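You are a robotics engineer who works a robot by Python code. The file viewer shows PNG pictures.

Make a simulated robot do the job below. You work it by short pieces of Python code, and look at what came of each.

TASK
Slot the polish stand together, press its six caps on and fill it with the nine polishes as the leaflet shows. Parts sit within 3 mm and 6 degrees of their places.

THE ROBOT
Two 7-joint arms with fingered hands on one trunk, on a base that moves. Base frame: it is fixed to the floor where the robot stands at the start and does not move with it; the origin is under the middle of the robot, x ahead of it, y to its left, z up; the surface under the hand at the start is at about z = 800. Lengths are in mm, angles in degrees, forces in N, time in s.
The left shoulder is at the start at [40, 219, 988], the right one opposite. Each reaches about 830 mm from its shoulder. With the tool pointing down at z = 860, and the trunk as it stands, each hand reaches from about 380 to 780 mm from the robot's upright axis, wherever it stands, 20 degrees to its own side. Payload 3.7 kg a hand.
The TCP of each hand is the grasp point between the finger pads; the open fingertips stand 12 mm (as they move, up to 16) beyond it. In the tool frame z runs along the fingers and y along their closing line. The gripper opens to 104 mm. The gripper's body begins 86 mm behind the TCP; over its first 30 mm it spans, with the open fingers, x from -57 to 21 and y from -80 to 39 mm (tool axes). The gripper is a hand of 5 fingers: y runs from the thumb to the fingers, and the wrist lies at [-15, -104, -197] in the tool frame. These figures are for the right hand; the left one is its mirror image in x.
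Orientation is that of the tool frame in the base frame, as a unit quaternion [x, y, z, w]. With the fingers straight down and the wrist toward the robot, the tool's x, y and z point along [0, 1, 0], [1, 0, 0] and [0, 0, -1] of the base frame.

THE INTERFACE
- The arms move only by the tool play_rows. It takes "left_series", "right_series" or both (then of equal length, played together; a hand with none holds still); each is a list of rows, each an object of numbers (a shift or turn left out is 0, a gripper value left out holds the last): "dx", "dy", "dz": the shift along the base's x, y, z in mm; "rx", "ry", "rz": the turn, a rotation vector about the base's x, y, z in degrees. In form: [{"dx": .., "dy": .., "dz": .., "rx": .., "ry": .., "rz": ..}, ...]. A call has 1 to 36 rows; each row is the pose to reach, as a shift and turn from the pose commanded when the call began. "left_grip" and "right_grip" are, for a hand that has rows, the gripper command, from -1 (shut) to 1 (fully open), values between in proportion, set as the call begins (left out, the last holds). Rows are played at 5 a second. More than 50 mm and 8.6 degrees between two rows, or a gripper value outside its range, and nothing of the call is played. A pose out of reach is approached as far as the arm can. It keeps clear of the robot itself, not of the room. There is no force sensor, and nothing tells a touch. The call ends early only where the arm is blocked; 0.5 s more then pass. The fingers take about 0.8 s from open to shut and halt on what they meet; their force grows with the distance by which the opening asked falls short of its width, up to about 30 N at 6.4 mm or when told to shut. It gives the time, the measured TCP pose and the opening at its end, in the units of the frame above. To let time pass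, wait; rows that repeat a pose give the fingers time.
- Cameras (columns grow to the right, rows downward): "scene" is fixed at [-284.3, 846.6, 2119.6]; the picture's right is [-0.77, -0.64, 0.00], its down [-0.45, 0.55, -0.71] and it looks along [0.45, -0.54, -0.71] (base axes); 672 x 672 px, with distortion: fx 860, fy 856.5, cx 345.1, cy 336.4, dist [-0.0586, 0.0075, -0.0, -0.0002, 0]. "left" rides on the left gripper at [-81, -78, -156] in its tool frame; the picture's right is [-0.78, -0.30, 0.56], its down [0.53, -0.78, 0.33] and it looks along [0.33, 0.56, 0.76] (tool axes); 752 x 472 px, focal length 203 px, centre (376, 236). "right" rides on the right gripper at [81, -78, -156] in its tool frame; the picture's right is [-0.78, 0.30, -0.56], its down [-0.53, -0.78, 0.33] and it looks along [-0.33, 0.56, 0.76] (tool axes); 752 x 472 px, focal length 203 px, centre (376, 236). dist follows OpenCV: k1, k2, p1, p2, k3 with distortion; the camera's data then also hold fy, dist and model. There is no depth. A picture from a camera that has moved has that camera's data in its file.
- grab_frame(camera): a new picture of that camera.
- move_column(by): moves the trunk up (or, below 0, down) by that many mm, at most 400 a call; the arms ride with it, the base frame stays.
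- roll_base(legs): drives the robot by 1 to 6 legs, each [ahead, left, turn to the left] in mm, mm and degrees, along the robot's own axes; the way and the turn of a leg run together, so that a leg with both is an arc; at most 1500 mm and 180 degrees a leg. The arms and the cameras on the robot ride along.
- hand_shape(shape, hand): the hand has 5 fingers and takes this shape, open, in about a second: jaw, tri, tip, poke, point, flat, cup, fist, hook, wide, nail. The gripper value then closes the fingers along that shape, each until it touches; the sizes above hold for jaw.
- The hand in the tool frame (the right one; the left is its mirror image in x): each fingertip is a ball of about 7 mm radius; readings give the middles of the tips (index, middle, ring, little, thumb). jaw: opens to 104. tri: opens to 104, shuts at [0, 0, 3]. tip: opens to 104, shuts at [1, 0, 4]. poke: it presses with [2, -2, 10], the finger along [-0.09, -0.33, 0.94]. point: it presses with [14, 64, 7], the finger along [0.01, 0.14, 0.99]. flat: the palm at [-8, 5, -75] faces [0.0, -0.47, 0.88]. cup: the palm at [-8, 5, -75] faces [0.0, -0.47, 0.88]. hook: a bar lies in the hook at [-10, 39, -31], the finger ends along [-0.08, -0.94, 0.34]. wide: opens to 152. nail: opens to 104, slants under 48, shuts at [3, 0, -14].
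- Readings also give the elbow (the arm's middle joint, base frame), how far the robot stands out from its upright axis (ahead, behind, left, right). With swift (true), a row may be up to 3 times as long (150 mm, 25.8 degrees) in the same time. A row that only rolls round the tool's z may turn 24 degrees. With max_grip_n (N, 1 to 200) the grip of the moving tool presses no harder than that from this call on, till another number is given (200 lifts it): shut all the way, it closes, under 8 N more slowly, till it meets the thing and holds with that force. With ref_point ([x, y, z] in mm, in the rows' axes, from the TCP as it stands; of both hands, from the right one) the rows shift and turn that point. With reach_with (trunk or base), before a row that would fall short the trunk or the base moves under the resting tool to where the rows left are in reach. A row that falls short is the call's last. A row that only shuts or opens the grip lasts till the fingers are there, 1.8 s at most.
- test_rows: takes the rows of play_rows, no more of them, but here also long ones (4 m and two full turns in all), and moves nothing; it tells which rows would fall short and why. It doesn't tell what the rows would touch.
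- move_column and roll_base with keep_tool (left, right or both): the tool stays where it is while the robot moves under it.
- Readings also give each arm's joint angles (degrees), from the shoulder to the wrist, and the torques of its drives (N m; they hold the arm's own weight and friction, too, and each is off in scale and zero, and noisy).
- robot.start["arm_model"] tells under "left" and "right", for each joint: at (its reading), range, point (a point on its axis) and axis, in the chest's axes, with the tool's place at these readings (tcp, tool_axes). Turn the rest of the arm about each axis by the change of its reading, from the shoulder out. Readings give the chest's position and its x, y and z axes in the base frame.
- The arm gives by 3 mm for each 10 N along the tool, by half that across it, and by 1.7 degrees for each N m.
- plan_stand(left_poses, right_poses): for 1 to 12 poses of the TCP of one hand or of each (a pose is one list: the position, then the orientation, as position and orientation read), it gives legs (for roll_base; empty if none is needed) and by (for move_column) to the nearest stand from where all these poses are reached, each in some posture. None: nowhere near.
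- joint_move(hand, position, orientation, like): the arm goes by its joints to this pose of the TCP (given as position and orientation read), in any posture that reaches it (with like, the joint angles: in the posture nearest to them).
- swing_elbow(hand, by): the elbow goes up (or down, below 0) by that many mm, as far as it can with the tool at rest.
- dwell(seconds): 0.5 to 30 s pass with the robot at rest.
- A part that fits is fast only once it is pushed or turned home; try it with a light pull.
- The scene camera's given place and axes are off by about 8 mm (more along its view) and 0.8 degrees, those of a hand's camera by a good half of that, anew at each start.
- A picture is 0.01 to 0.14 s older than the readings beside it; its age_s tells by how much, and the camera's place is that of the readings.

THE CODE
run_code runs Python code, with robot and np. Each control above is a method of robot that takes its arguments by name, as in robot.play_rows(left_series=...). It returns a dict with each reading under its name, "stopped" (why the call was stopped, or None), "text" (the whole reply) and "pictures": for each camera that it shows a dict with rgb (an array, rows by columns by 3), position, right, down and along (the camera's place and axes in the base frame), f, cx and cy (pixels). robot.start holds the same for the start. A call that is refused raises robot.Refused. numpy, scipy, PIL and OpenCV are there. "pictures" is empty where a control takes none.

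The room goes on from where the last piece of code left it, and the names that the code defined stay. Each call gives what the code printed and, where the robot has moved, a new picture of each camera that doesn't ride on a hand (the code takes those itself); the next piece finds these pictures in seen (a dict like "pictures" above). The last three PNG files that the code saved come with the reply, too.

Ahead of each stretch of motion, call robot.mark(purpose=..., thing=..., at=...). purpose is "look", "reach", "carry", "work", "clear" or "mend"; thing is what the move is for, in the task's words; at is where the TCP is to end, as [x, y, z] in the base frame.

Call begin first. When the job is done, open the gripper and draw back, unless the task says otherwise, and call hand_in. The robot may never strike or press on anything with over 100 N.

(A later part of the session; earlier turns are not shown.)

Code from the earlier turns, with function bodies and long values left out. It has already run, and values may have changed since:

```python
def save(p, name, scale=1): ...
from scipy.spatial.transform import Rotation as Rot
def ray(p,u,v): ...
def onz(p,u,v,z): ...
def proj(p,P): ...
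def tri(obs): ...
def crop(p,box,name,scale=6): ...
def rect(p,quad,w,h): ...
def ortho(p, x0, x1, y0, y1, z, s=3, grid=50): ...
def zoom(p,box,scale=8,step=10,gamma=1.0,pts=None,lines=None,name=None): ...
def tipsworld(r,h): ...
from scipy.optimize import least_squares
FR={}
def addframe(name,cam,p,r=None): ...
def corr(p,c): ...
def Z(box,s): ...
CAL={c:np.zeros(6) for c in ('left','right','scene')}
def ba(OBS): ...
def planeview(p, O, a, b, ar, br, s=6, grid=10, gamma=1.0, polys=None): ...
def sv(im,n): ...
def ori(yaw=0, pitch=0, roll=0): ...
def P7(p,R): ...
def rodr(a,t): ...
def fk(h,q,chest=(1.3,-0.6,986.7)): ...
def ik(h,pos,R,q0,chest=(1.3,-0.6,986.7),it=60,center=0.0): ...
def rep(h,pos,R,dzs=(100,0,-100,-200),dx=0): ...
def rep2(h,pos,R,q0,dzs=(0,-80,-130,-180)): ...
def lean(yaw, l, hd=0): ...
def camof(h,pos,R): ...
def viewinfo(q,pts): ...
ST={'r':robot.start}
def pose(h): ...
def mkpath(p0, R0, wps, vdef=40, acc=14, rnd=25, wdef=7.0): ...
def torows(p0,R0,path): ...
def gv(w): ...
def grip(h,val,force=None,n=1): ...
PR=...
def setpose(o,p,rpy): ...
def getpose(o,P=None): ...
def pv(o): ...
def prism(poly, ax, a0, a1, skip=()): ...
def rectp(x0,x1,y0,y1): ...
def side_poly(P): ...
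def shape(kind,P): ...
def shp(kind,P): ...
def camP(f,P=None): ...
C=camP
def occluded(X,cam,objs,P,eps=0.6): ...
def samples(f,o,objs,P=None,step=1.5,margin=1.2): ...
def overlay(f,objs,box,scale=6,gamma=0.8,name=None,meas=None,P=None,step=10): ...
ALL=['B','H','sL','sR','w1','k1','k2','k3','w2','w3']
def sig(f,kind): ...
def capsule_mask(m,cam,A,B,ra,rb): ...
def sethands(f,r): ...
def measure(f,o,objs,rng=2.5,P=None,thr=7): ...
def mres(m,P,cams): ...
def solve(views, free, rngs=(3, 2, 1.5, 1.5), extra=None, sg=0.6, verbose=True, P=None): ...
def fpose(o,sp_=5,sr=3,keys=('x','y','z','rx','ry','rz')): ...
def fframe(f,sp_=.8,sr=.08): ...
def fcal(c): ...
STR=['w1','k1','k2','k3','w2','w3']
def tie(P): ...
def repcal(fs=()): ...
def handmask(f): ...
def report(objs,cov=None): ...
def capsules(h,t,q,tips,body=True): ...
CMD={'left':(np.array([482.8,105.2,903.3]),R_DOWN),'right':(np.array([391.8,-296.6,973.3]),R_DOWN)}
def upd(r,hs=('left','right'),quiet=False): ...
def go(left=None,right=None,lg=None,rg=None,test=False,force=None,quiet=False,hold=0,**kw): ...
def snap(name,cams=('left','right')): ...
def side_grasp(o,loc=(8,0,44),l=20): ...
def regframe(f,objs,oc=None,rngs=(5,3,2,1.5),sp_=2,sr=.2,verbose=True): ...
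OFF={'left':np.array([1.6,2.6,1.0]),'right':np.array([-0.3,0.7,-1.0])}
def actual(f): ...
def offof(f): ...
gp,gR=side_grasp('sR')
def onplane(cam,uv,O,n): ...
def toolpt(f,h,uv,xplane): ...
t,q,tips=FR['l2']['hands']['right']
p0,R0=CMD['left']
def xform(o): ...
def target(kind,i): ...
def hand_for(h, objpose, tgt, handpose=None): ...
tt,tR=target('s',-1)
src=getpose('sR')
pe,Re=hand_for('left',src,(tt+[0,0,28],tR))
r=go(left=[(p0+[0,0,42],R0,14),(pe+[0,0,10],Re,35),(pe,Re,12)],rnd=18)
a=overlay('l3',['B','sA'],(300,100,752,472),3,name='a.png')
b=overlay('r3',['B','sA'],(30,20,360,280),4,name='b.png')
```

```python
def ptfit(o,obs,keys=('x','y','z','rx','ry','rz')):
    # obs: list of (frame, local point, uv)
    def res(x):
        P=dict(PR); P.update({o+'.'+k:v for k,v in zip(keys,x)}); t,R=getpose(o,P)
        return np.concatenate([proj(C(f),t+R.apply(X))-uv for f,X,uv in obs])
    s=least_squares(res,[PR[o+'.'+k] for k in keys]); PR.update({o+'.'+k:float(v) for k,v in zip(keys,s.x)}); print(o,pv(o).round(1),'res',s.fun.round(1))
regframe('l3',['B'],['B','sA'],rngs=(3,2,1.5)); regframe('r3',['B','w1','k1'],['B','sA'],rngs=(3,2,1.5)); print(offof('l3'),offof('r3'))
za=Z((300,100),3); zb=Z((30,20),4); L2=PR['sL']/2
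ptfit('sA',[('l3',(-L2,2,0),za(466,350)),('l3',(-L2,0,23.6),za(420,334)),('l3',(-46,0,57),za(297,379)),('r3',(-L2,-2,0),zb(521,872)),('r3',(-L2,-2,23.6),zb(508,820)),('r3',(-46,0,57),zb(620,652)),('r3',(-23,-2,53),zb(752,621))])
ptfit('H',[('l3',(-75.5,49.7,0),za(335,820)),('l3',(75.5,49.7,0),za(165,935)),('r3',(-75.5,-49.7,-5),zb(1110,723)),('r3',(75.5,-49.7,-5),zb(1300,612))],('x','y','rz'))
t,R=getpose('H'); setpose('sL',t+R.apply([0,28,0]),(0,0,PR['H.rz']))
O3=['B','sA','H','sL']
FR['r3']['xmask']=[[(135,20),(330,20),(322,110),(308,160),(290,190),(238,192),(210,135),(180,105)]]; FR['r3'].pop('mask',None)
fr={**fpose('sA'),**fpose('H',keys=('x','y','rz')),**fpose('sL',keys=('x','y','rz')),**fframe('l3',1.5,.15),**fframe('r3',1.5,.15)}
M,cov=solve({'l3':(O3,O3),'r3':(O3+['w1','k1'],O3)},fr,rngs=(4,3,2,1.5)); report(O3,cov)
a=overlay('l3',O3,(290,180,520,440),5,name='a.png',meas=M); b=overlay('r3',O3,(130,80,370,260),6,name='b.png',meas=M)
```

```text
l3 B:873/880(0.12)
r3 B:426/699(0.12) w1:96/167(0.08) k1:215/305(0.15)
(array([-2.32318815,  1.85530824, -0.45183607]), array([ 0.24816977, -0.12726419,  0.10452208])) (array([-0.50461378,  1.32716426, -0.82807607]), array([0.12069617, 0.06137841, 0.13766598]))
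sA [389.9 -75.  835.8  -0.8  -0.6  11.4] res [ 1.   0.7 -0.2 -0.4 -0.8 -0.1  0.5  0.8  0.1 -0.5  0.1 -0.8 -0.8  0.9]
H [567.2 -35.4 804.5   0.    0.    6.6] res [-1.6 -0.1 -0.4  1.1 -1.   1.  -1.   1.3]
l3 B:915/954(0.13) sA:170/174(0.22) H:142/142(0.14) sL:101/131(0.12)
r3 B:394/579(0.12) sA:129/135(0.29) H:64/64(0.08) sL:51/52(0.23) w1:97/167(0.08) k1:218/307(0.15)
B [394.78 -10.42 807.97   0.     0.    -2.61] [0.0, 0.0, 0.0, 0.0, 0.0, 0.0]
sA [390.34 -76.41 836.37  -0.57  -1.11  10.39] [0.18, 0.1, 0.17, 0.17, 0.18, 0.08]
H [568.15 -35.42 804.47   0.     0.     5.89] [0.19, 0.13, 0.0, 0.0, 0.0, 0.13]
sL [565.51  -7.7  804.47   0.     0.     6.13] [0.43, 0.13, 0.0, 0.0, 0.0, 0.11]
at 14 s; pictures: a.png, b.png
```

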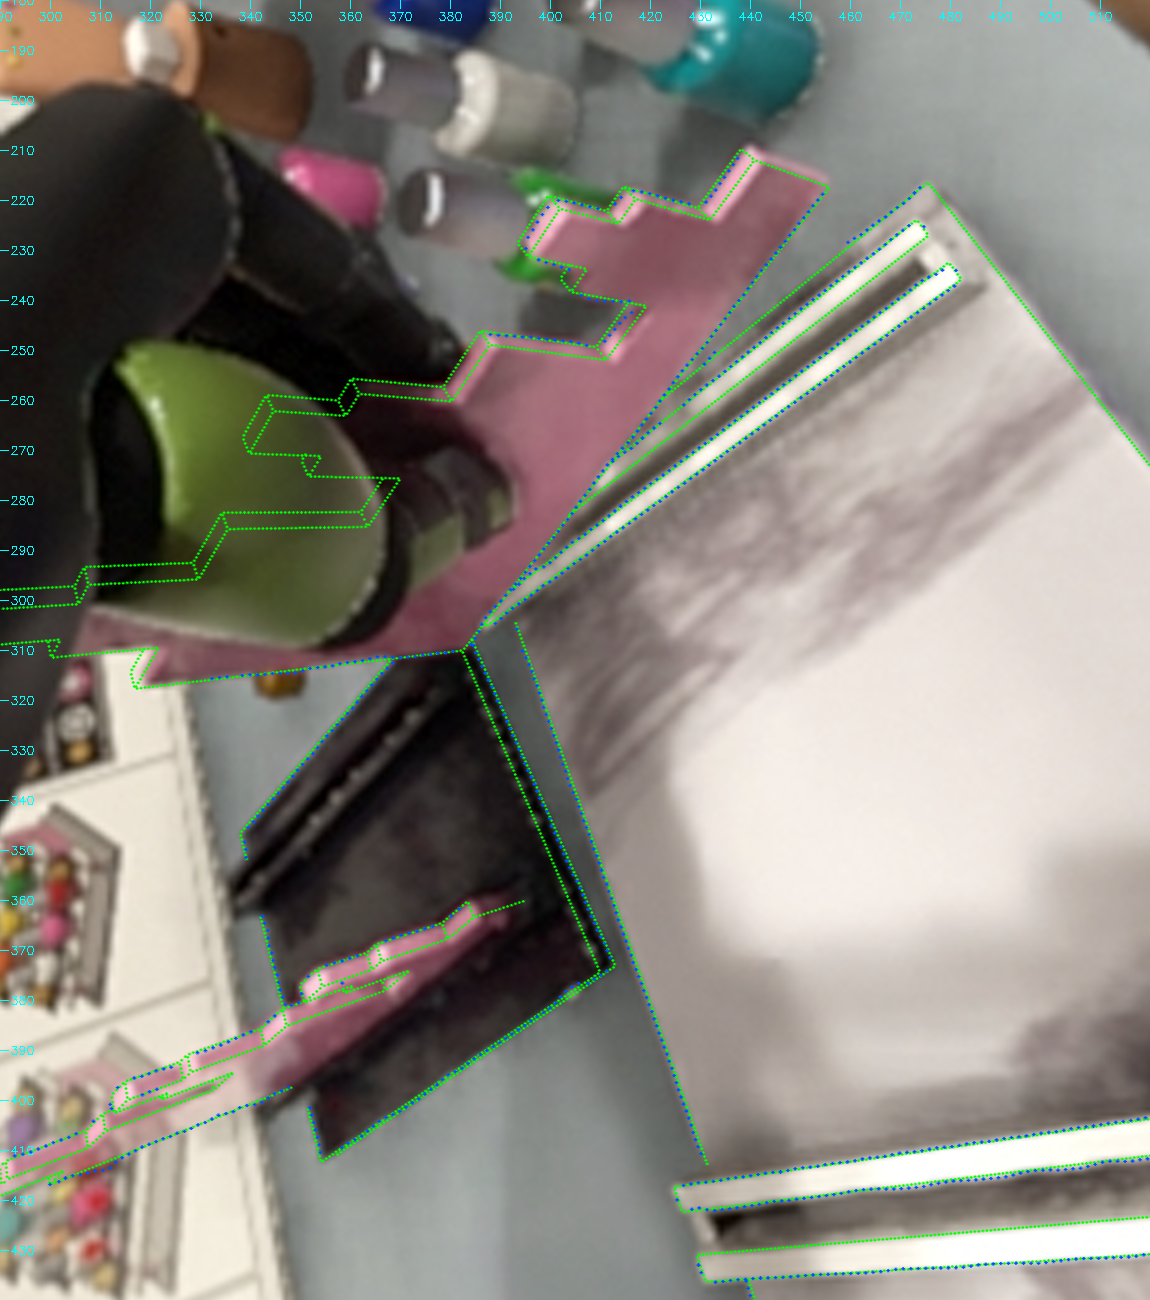

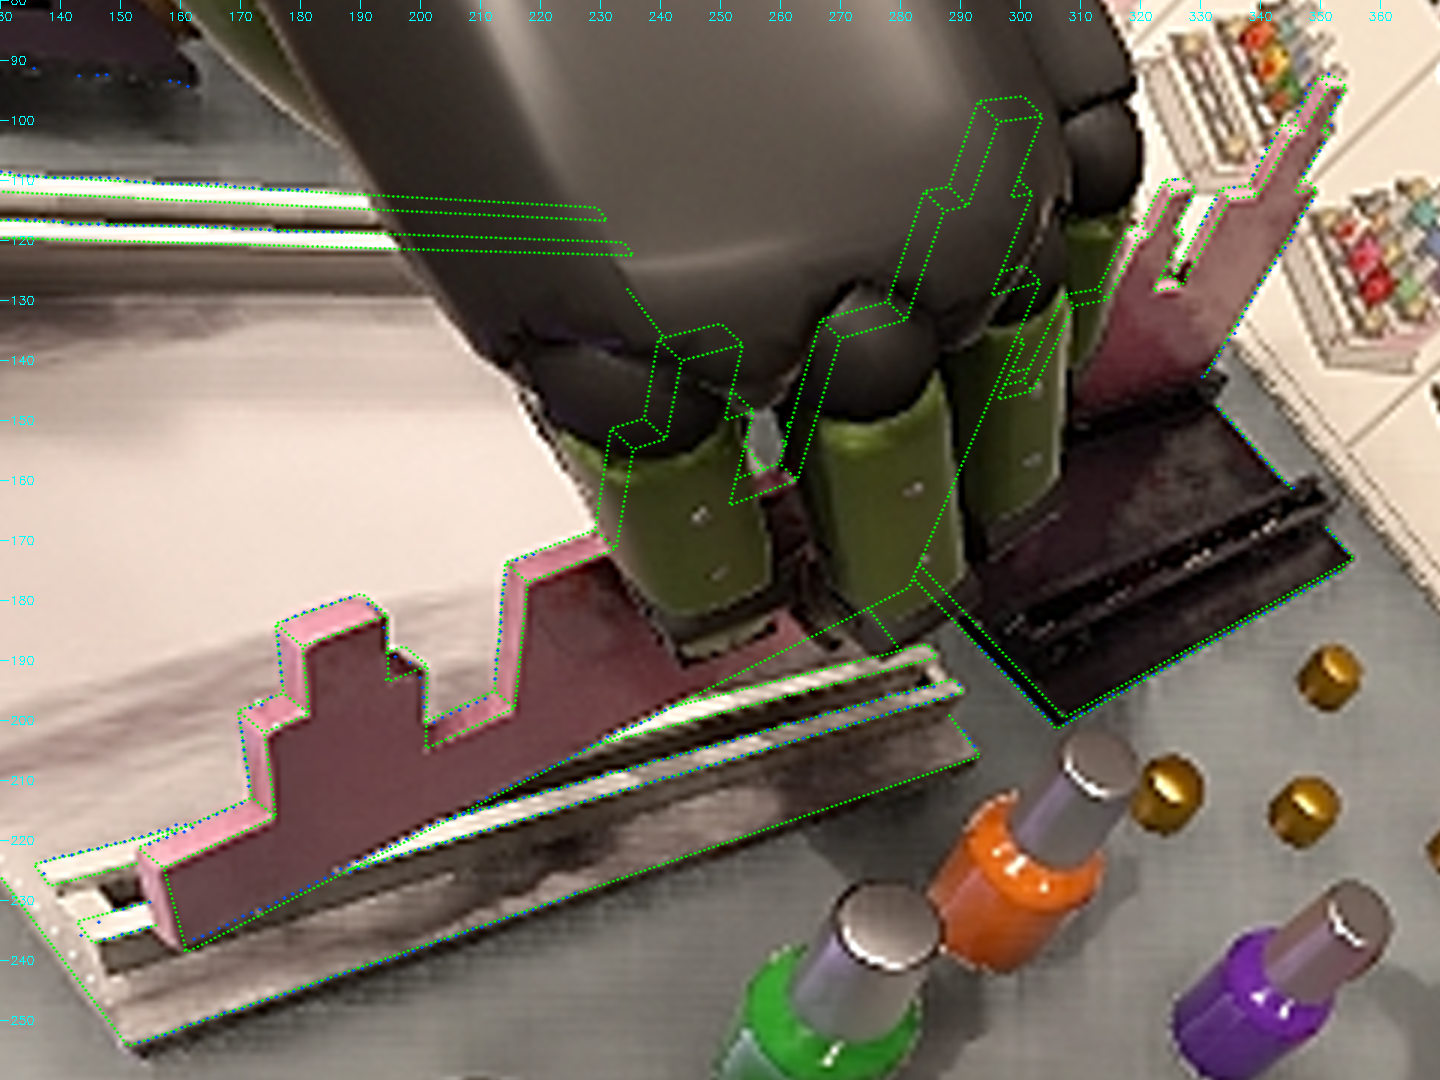

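```python
for c in CAL: PR['biass.'+c]=0.
def mres(m,P,cams):
    E=shp(m['o'][0],P)[0]; t,R=getpose(m['o'],P); X=E[m['ei'],0]+(E[m['ei'],1]-E[m['ei'],0])*m['t'][:,None]; c=FR[m['f']]['cam']
    return np.einsum('ij,ij->i',proj(cams[m['f']],X@R.as_matrix().T+t)-m['m'],m['n'])+(m['pol']*P['bias.'+c] if m['pol'] else P['bias_s_'+c])
for c in CAL: PR['bias_s_'+c]=0.
fr2={**fr,**{k:(None,1.5) for k in 'sL sp h1 rise pw hs tw ht ts'.split()},'bias_s_left':(0,.3),'bias_s_right':(0,.3),'sL.z':(None,2)}
# earlier views of the panels in their holder, as separate instances
setpose('s0L',(575.01,-4.7,804.46),(-.34,0,-4.48)); setpose('s0R',(570.61,-60.09,804.46),(-.21,0,-4.56)); setpose('H0',(573.28,-31.86,804.47),(0,0,-4.62))
ALL0=['B','H0','s0L','s0R']+STR
for o in('s0L','s0R'): fr2.update(fpose(o,keys=('x','y','z','rx','rz')))
VV={f:(['s0L','s0R'],ALL0) for f in('r0','l1','r1','l2','r2','l3a')}; VV.update({'l3':(O3,O3),'r3':(O3+['w1','k1'],O3)})
M,cov=solve(VV,fr2,rngs=(2,1.5,1.5)); report(O3+['s0L','s0R'],cov); print({k:round(PR[k],2) for k in 'sL sp h1 rise pw hs tw ht ts bias_s_left bias_s_right'.split()})
tt,tR=target('s',-1)
pe,Re=hand_for('left',getpose('sA'),(tt+[0,0,PR['rh']+4],tR)); print(pe)
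go(left=[(pe,Re,12)])
snap('4'); setpose('sA',tt+[0,0,PR['rh']+4],tR.as_euler('xyz',degrees=True))
FR['r4']['xmask']=[[(135,20),(330,20),(335,120),(320,170),(300,200),(238,200),(205,150),(175,115)]]
def fitheld(n,o,static,oc=None,rngs=(3,2,1.5,1.5),rstatic=None,keys=('x','y','z','rx','ry','rz'),verbose=True):
    oc=oc or static+[o]; fr={**fpose(o,keys=keys),**fframe('l'+n,1.5,.15),**fframe('r'+n,1.5,.15)}
    M,cov=solve({'l'+n:(static+[o],oc),'r'+n:((rstatic or static)+[o],oc)},fr,rngs=rngs,verbose=verbose); report([o],cov); return M
def relto(o,tgt):
    t,R=getpose(o); d=tgt[1].inv().apply(t-tgt[0]); a=np.degrees((tgt[1].inv()*R).as_rotvec()); print(o,'off target',d.round(2),a.round(2)); return d,a
M=fitheld('4','sA',['B','H'],rstatic=['B','H','w1','k1']); relto('sA',(tt,tR)); print(offof('l4'))
a=overlay('l4',O3,(290,180,520,440),5,name='a.png',meas=M); b=overlay('r4',O3,(120,100,340,270),6,name='b.png',meas=M)
```

```text
r0 s0L:78/81(0.12) s0R:59/62(0.15)
l1 s0L:111/122(0.27) s0R:145/164(0.21)
r1 s0L:170/176(0.12) s0R:130/138(0.10)
l2 s0L:137/163(0.23) s0R:70/79(0.19)
r2 s0L:99/101(0.19) s0R:66/71(0.12)
l3a s0L:200/240(0.28) s0R:62/68(0.19)
l3 B:917/957(0.13) sA:174/178(0.14) H:142/143(0.14) sL:109/142(0.14)
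r3 B:399/585(0.12) sA:128/136(0.12) H:64/64(0.06) sL:51/52(0.20) w1:96/167(0.09) k1:217/307(0.14)
B [394.78 -10.42 807.97   0.     0.    -2.61] [0.0, 0.0, 0.0, 0.0, 0.0, 0.0]
sA [389.85 -76.43 836.5   -0.83  -0.6   10.24] [0.19, 0.1, 0.17, 0.16, 0.18, 0.09]
H [568.15 -35.41 804.47   0.     0.     5.88] [0.2, 0.13, 0.0, 0.0, 0.0, 0.13]
sL [565.34  -7.71 805.77   0.     0.     6.16] [0.45, 0.13, 0.44, 0.0, 0.0, 0.12]
s0L [574.92  -4.4  805.6   -0.03   0.    -4.34] [0.07, 0.09, 0.25, 0.09, 0.0, 0.06]
s0R [570.53 -60.06 805.52  -0.18   0.    -4.54] [0.08, 0.12, 0.25, 0.11, 0.0, 0.07]
{'sL': 137.95, 'sp': 46.21, 'h1': 22.43, 'rise': 29.58, 'pw': 19.66, 'hs': 19.85, 'tw': 9.54, 'ht': 33.53, 'ts': 3.08, 'bias_s_left': 0.15, 'bias_s_right': 0.15}
[400.3638525  -77.70376834 867.07778377]
left t 15.8 p [401.3 -77.2 867.2] -cmd [0.9 0.5 0.1] [-0.11  0.08 -0.02] w 0.0 q [94.3, 12.8, -54.9, 96.7, 95.6, -84.8, -25.0] tq [12.63, 0.7, 6.58, -2.0, -0.25, 0.87, 0.23] el [350.7, 275.3, 891.0]
l4 B:806/852(0.13) H:193/197(0.10) sA:169/172(0.12)
r4 B:393/560(0.12) H:55/55(0.05) w1:96/167(0.10) k1:237/332(0.14) sA:133/137(0.10)
sA [392.29 -75.43 824.65  -0.06   0.52  -3.13] [0.16, 0.08, 0.15, 0.16, 0.16, 0.07]
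sA off target [ 0.48 -1.1  16.68] [-0.05  0.52 -0.51]
(array([ 0.61072338,  1.90153146, -0.86947701]), array([-0.12660927,  0.08843444,  0.26158213]))
at 16 s; pictures: scene, a.png, b.png
```

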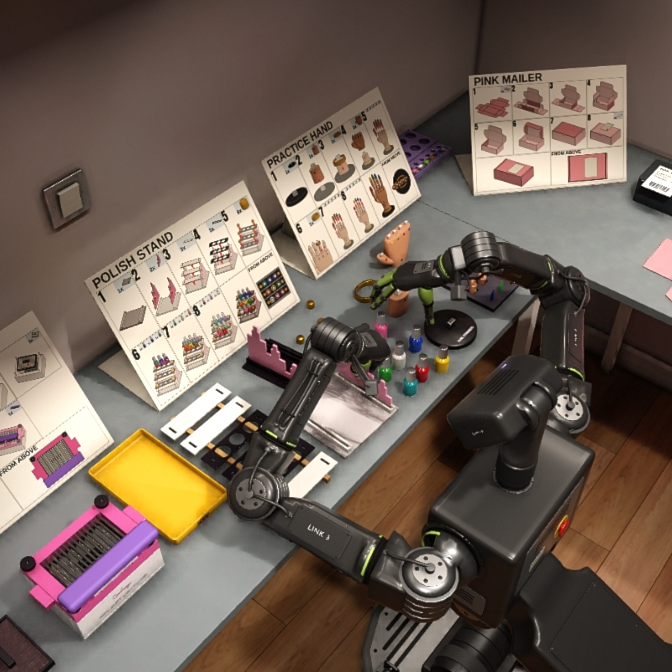

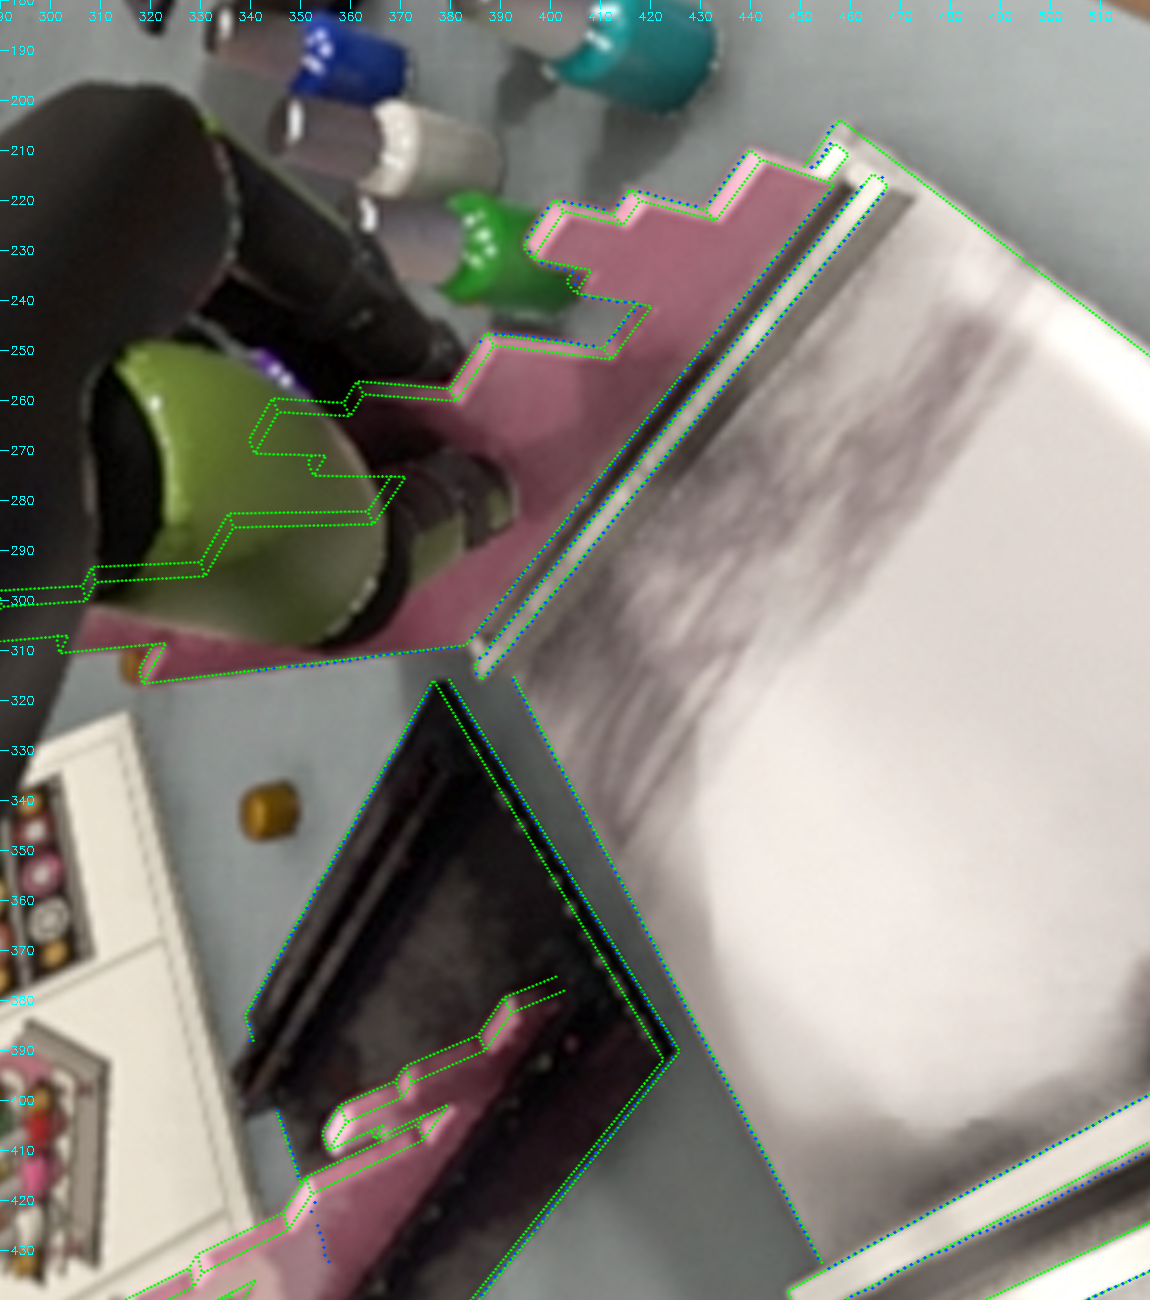

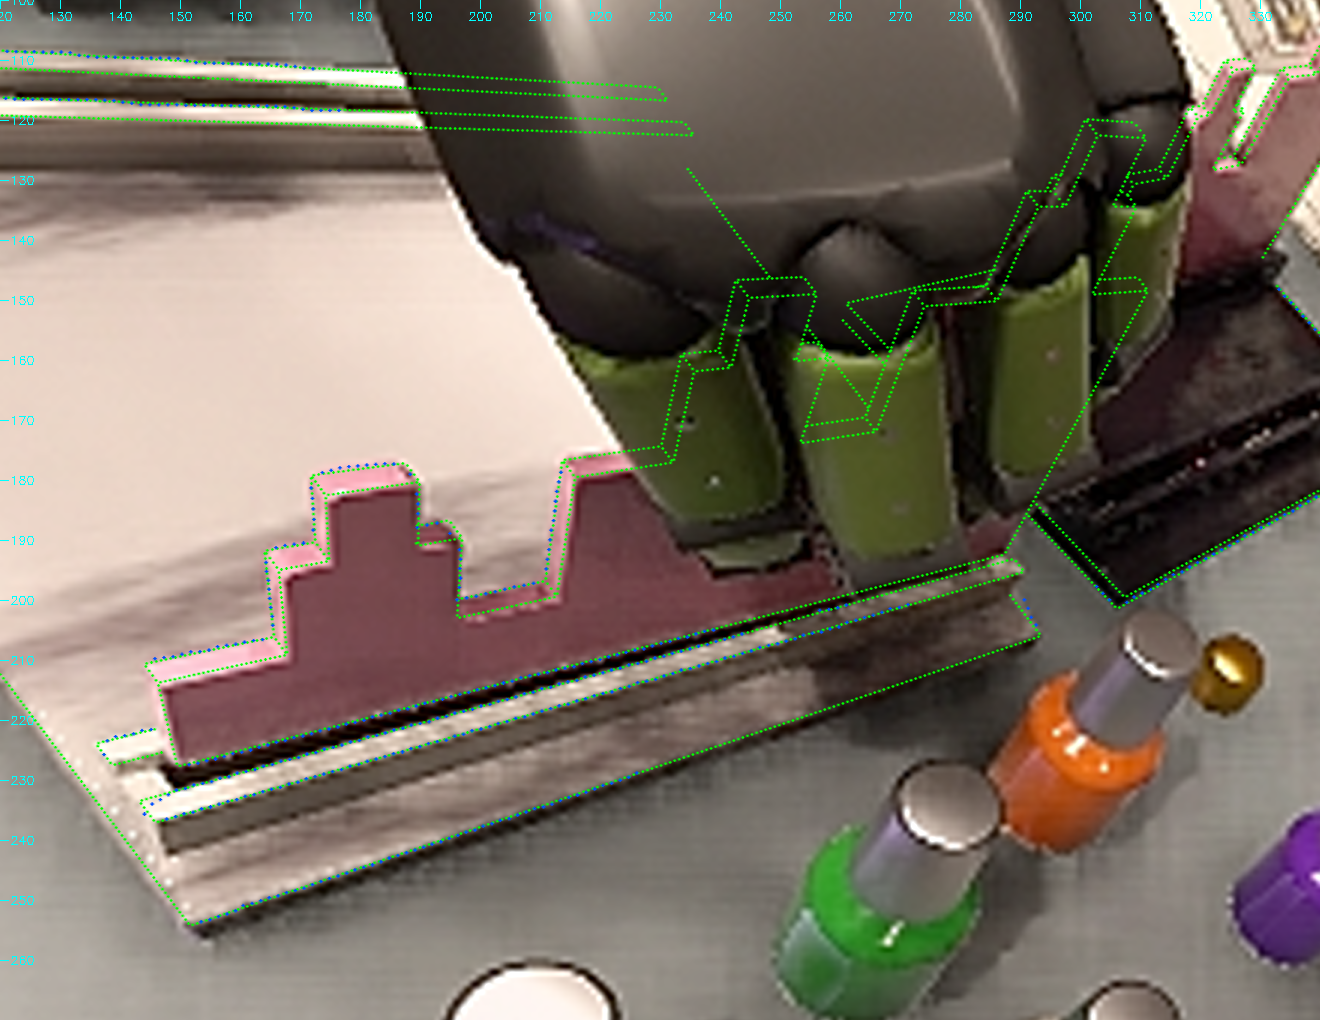

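```python
pa,Ra=hand_for('left',getpose('sA'),(tt+[0,0,15],tR)); pe,Re=hand_for('left',getpose('sA'),(tt+[0,0,7],tR))
go(left=[(pa,Ra,3),(pe,Re,4)],rnd=1)
snap('5'); setpose('sA',tt+[0,0,7],tR.as_euler('xyz',degrees=True))
FR['r5']['xmask']=[[(135,20),(330,20),(335,120),(320,175),(300,203),(238,203),(203,155),(175,115)]]
M=fitheld('5','sA',['B','H'],rstatic=['B','H','w1','k1']); relto('sA',(tt,tR)); print(offof('l5'))
a=overlay('l5',O3,(290,180,520,440),5,name='a.png'); b=overlay('r5',O3,(120,100,340,270),6,name='b.png')
```

```text
left t 16.9 p [398.4 -76.  860.8] -cmd [-1.2  0.5  3.3] [ 0.09  0.22 -0.13] w 0.0 q [93.6, 13.3, -55.5, 98.4, 94.5, -84.3, -24.0] tq [12.54, 0.94, 5.83, -1.93, -0.29, 0.75, 0.25] el [352.7, 277.5, 888.1]
l5 B:801/856(0.16) H:195/198(0.10) sA:147/159(0.24)
r5 B:346/508(0.13) H:54/54(0.06) w1:96/167(0.10) k1:218/299(0.16) sA:106/117(0.22)
sA [390.58 -74.64 817.72  -0.45   1.3   -2.83] [0.25, 0.14, 0.31, 0.2, 0.32, 0.08]
sA off target [-1.27 -0.39  9.75] [-0.44  1.3  -0.21]
(array([-2.67945313,  1.76549047,  2.60015521]), array([ 0.06436515,  0.33817619, -0.1556778 ]))
at 17 s; pictures: scene, a.png, b.png
```

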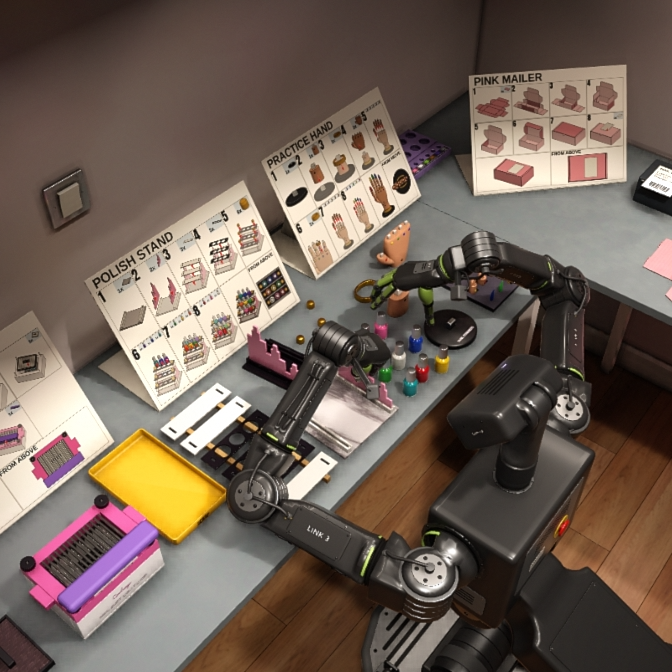

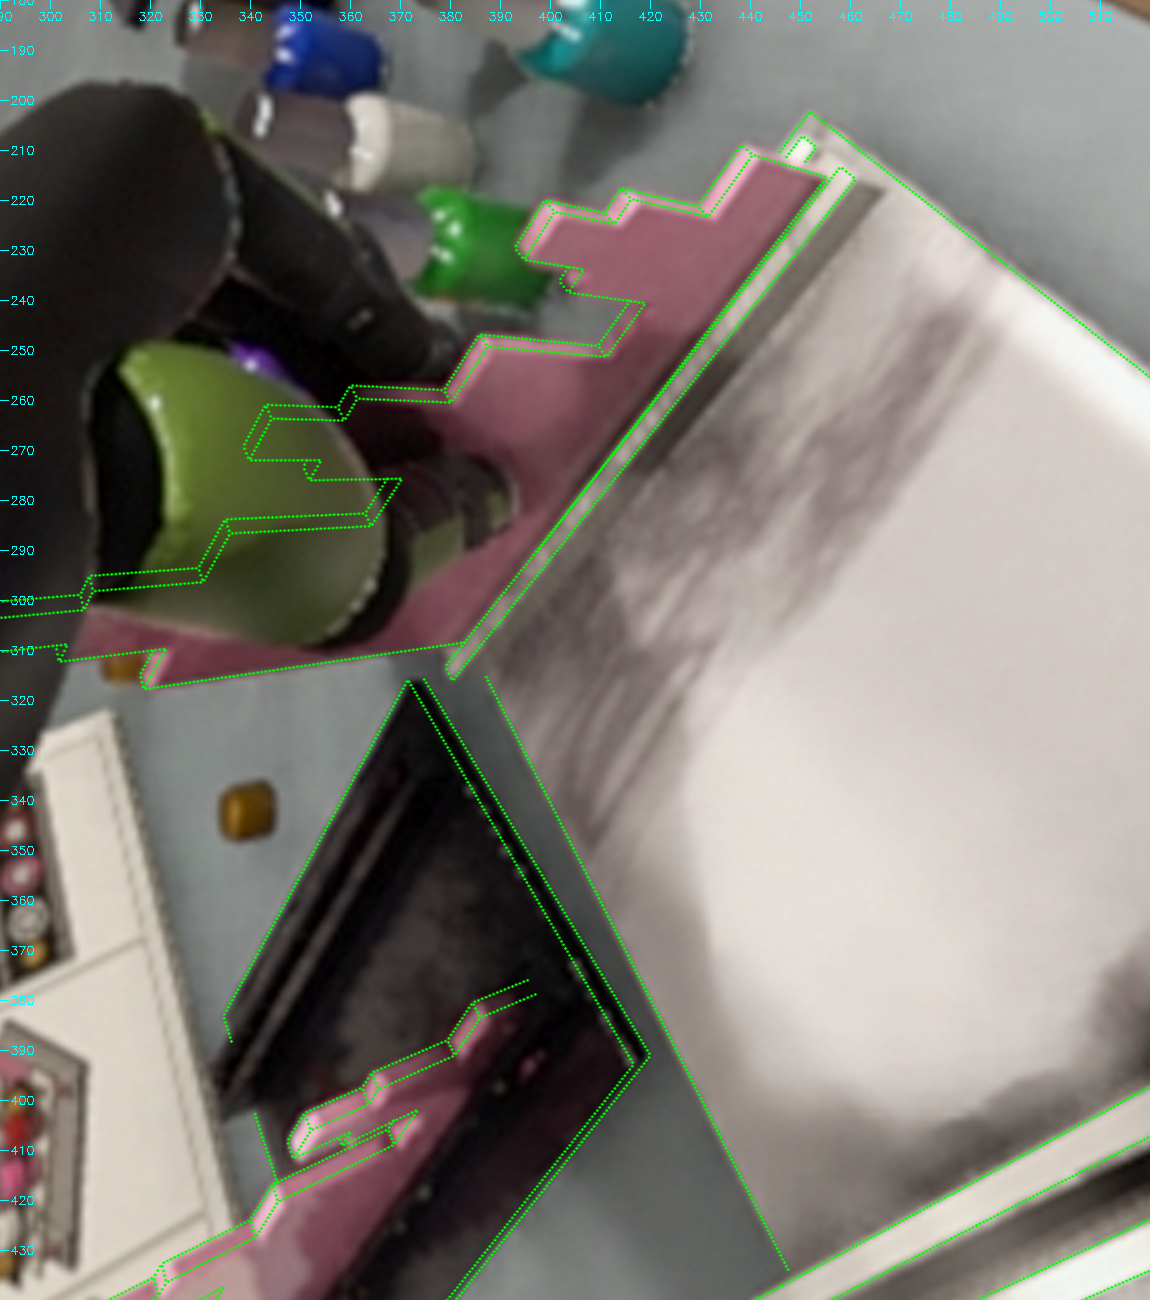

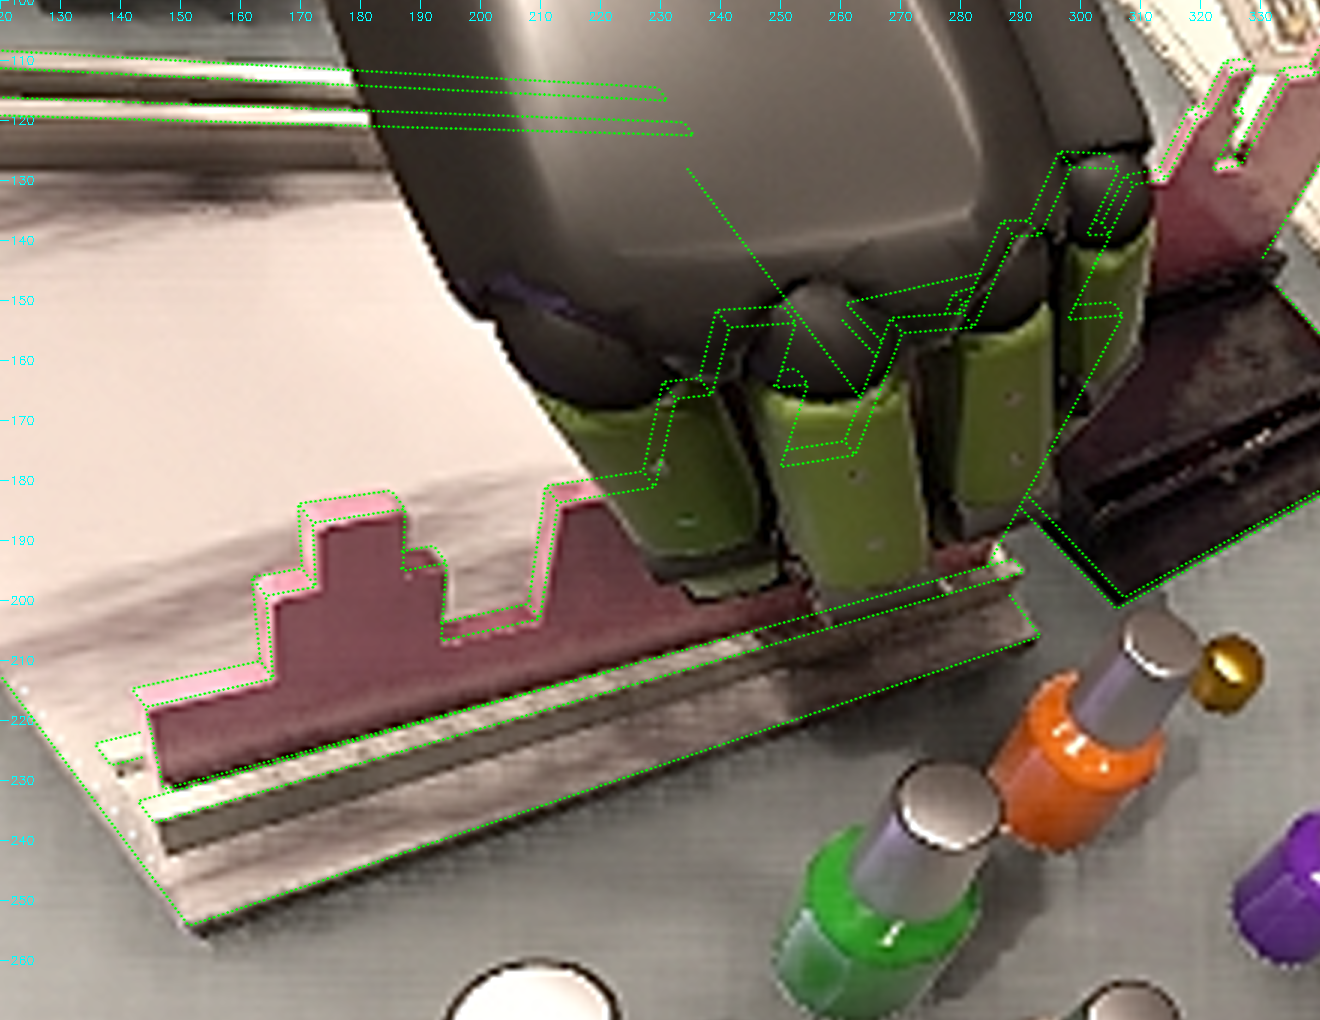

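```python
print(ST['r']['chest position'])
p0,R0=CMD['left']
go(left=[(p0+[1.3,0.2,0.5],R0,2),(p0+[1.3,0.2,-4],R0,2.5)],rnd=.5)
snap('6'); setpose('sA',tt+[0,0,5],tR.as_euler('xyz',degrees=True))
FR['r6']['xmask']=[[(135,20),(330,20),(335,120),(320,175),(300,206),(238,206),(200,158),(170,115)]]
M=fitheld('6','sA',['B','H'],rstatic=['B','H','w1','k1'],rngs=(4,3,2,1.5)); relto('sA',(tt,tR)); print(offof('l6'),ST['r']['chest position'])
a=overlay('l6',O3,(290,180,520,440),5,name='a.png'); b=overlay('r6',O3,(120,100,340,270),6,name='b.png')
```

```text
[0.7, -1.1, 854.1]
left t 17.9 p [400.8 -75.  855.8] -cmd [-0.1  1.3  2.3] [-0.13  0.37 -0.06] w 0.0 q [93.1, 13.5, -55.6, 98.4, 94.2, -84.1, -24.3] tq [11.64, 1.5, 4.44, -1.47, -0.22, 0.24, 0.23] el [351.0, 279.6, 883.3]
l6 B:817/870(0.16) H:195/198(0.08) sA:106/108(0.28)
r6 B:337/497(0.12) H:53/53(0.09) w1:97/167(0.08) k1:223/311(0.13) sA:83/89(0.19)
sA [390.57 -74.57 814.55  -0.37   3.88  -2.74] [0.29, 0.17, 0.35, 0.25, 0.36, 0.1]
sA off target [-1.28 -0.31  6.58] [-0.36  3.88 -0.12]
(array([-0.89706489,  2.68935676,  3.03491816]), array([-0.22057629,  0.38922552,  0.0047372 ])) [0.4, -1.1, 854.2]
at 18 s; pictures: scene, a.png, b.png
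```

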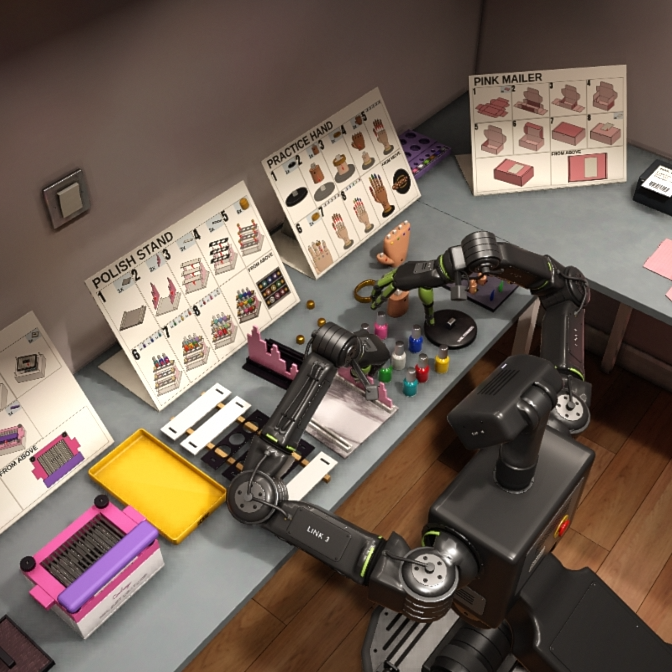

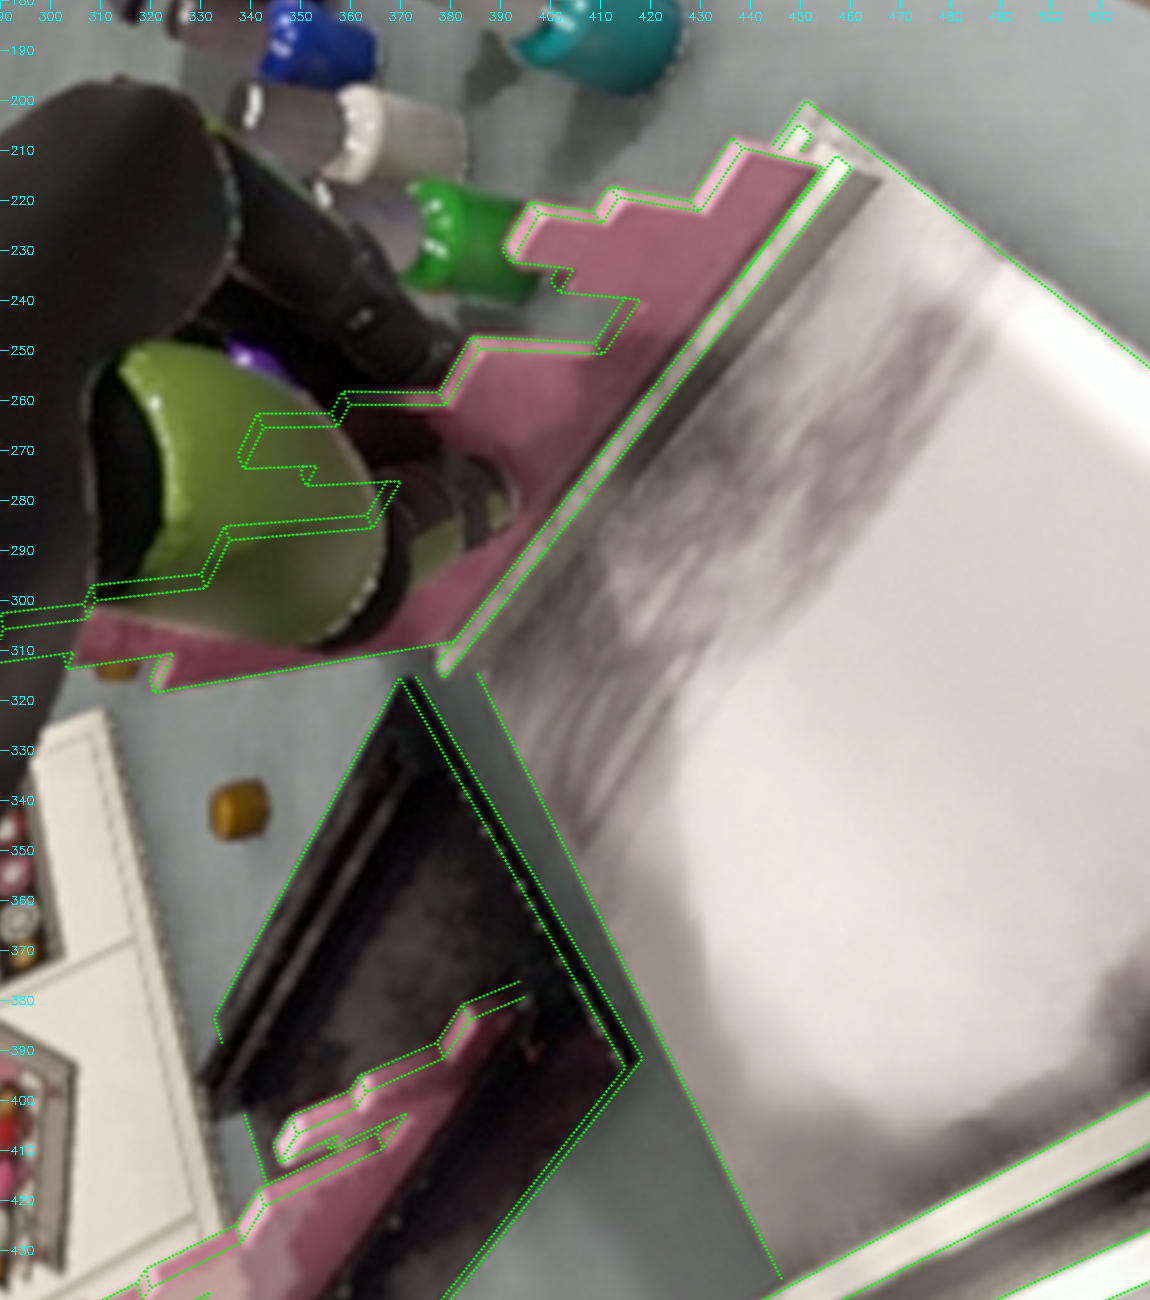

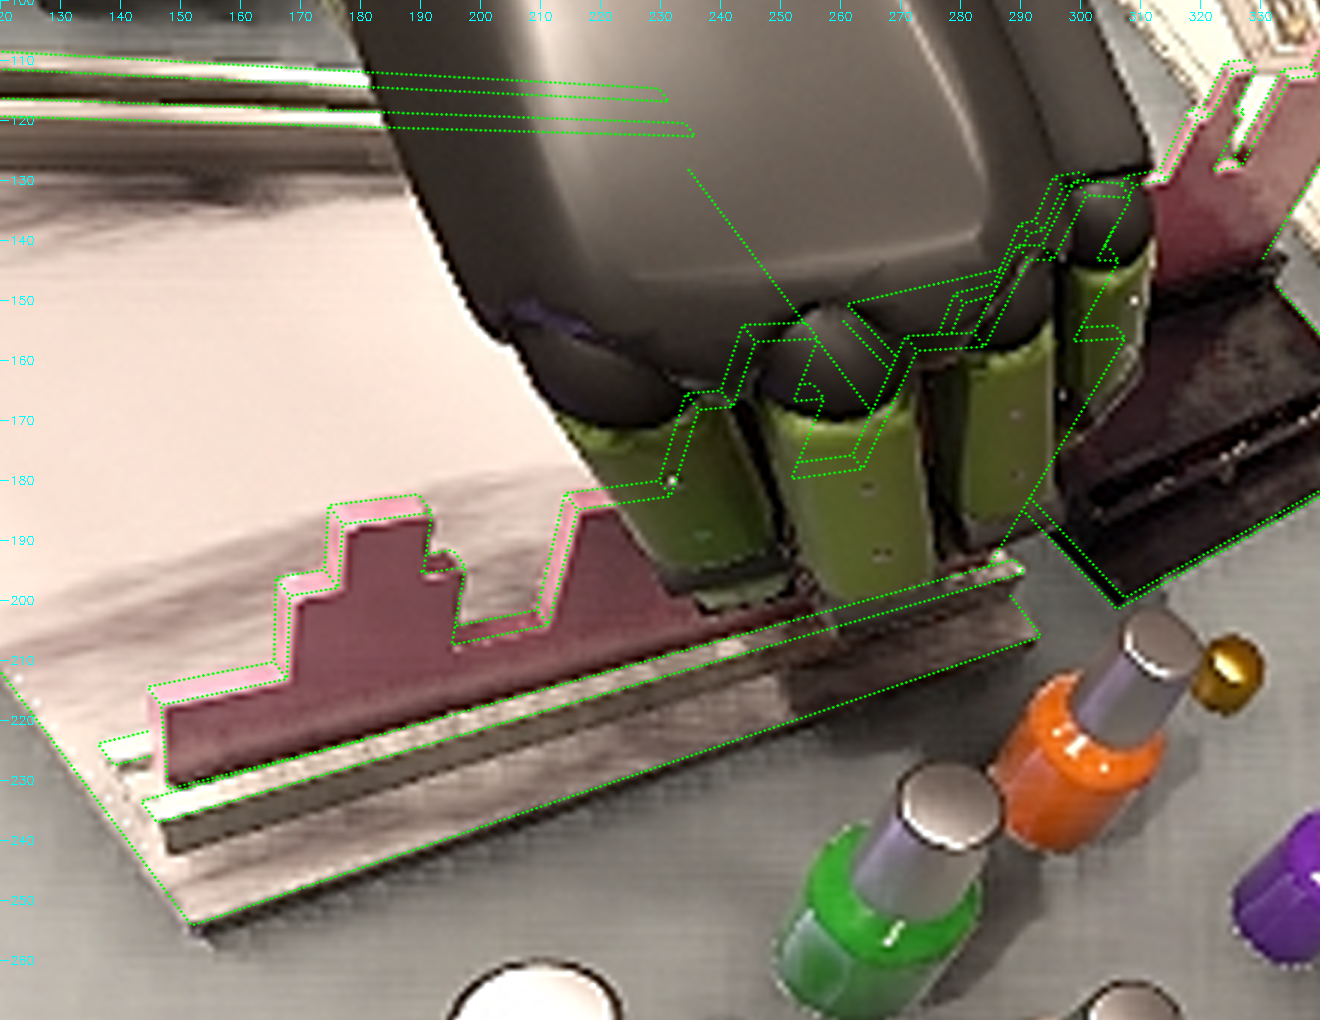

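```python
robot.mark(purpose='mend',thing='right side of the polish stand',at=[400,-75,862])
p0,R0=CMD['left']; t,R=getpose('sA'); fc=t+R.apply([-69,0,0])
dR=Rot.from_rotvec(np.radians(-2.8)*tR.apply([0,1,0.]))
p1=fc+dR.apply(p0-fc)+[1.0,0.2,4.5]
go(left=[(p1,dR*R0,4)])
snap('7'); setpose('sA',tt+[0,0,11.5],tR.as_euler('xyz',degrees=True)+[0,1,0])
FR['r7']['xmask']=[[(135,20),(330,20),(335,120),(320,175),(300,203),(238,203),(200,158),(170,115)]]
M=fitheld('7','sA',['B','H'],rstatic=['B','H','w1','k1'],rngs=(4,3,2,1.5)); relto('sA',(tt,tR)); print(offof('l7'),ST['r']['chest position'])
a=overlay('l7',O3,(290,180,520,440),5,name='a.png'); b=zoom(FR['r7'],(125,205,185,255),14); c=zoom(FR['r2'],(125,205,185,255),14); sv(np.hstack([b,c]),'b.png')
```

```text
left t 19.0 p [399.5 -75.7 862. ] -cmd [-0.6  0.4  0.2] [0.27 0.07 0.03] w 0.0 q [94.0, 13.8, -55.7, 100.3, 92.5, -83.8, -23.7] tq [13.29, 2.05, 6.73, -1.75, -0.81, 0.96, 0.17] el [347.8, 279.6, 891.9]
l7 B:838/918(0.17) H:186/190(0.10) sA:171/175(0.30)
r7 B:336/488(0.12) H:54/54(0.05) w1:96/167(0.09) k1:189/247(0.15) sA:117/122(0.39)
sA [392.51 -74.54 818.7   -0.92  -0.55  -2.75] [0.18, 0.14, 0.22, 0.2, 0.22, 0.08]
sA off target [ 0.65 -0.2  10.73] [-0.92 -0.55 -0.14]
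(array([-1.43618747,  1.83771709, -0.67302618]), array([ 0.13584075,  0.37435569, -0.01366578])) [0.5, -1.3, 854.1]
at 19 s; pictures: scene, a.png, b.png
```

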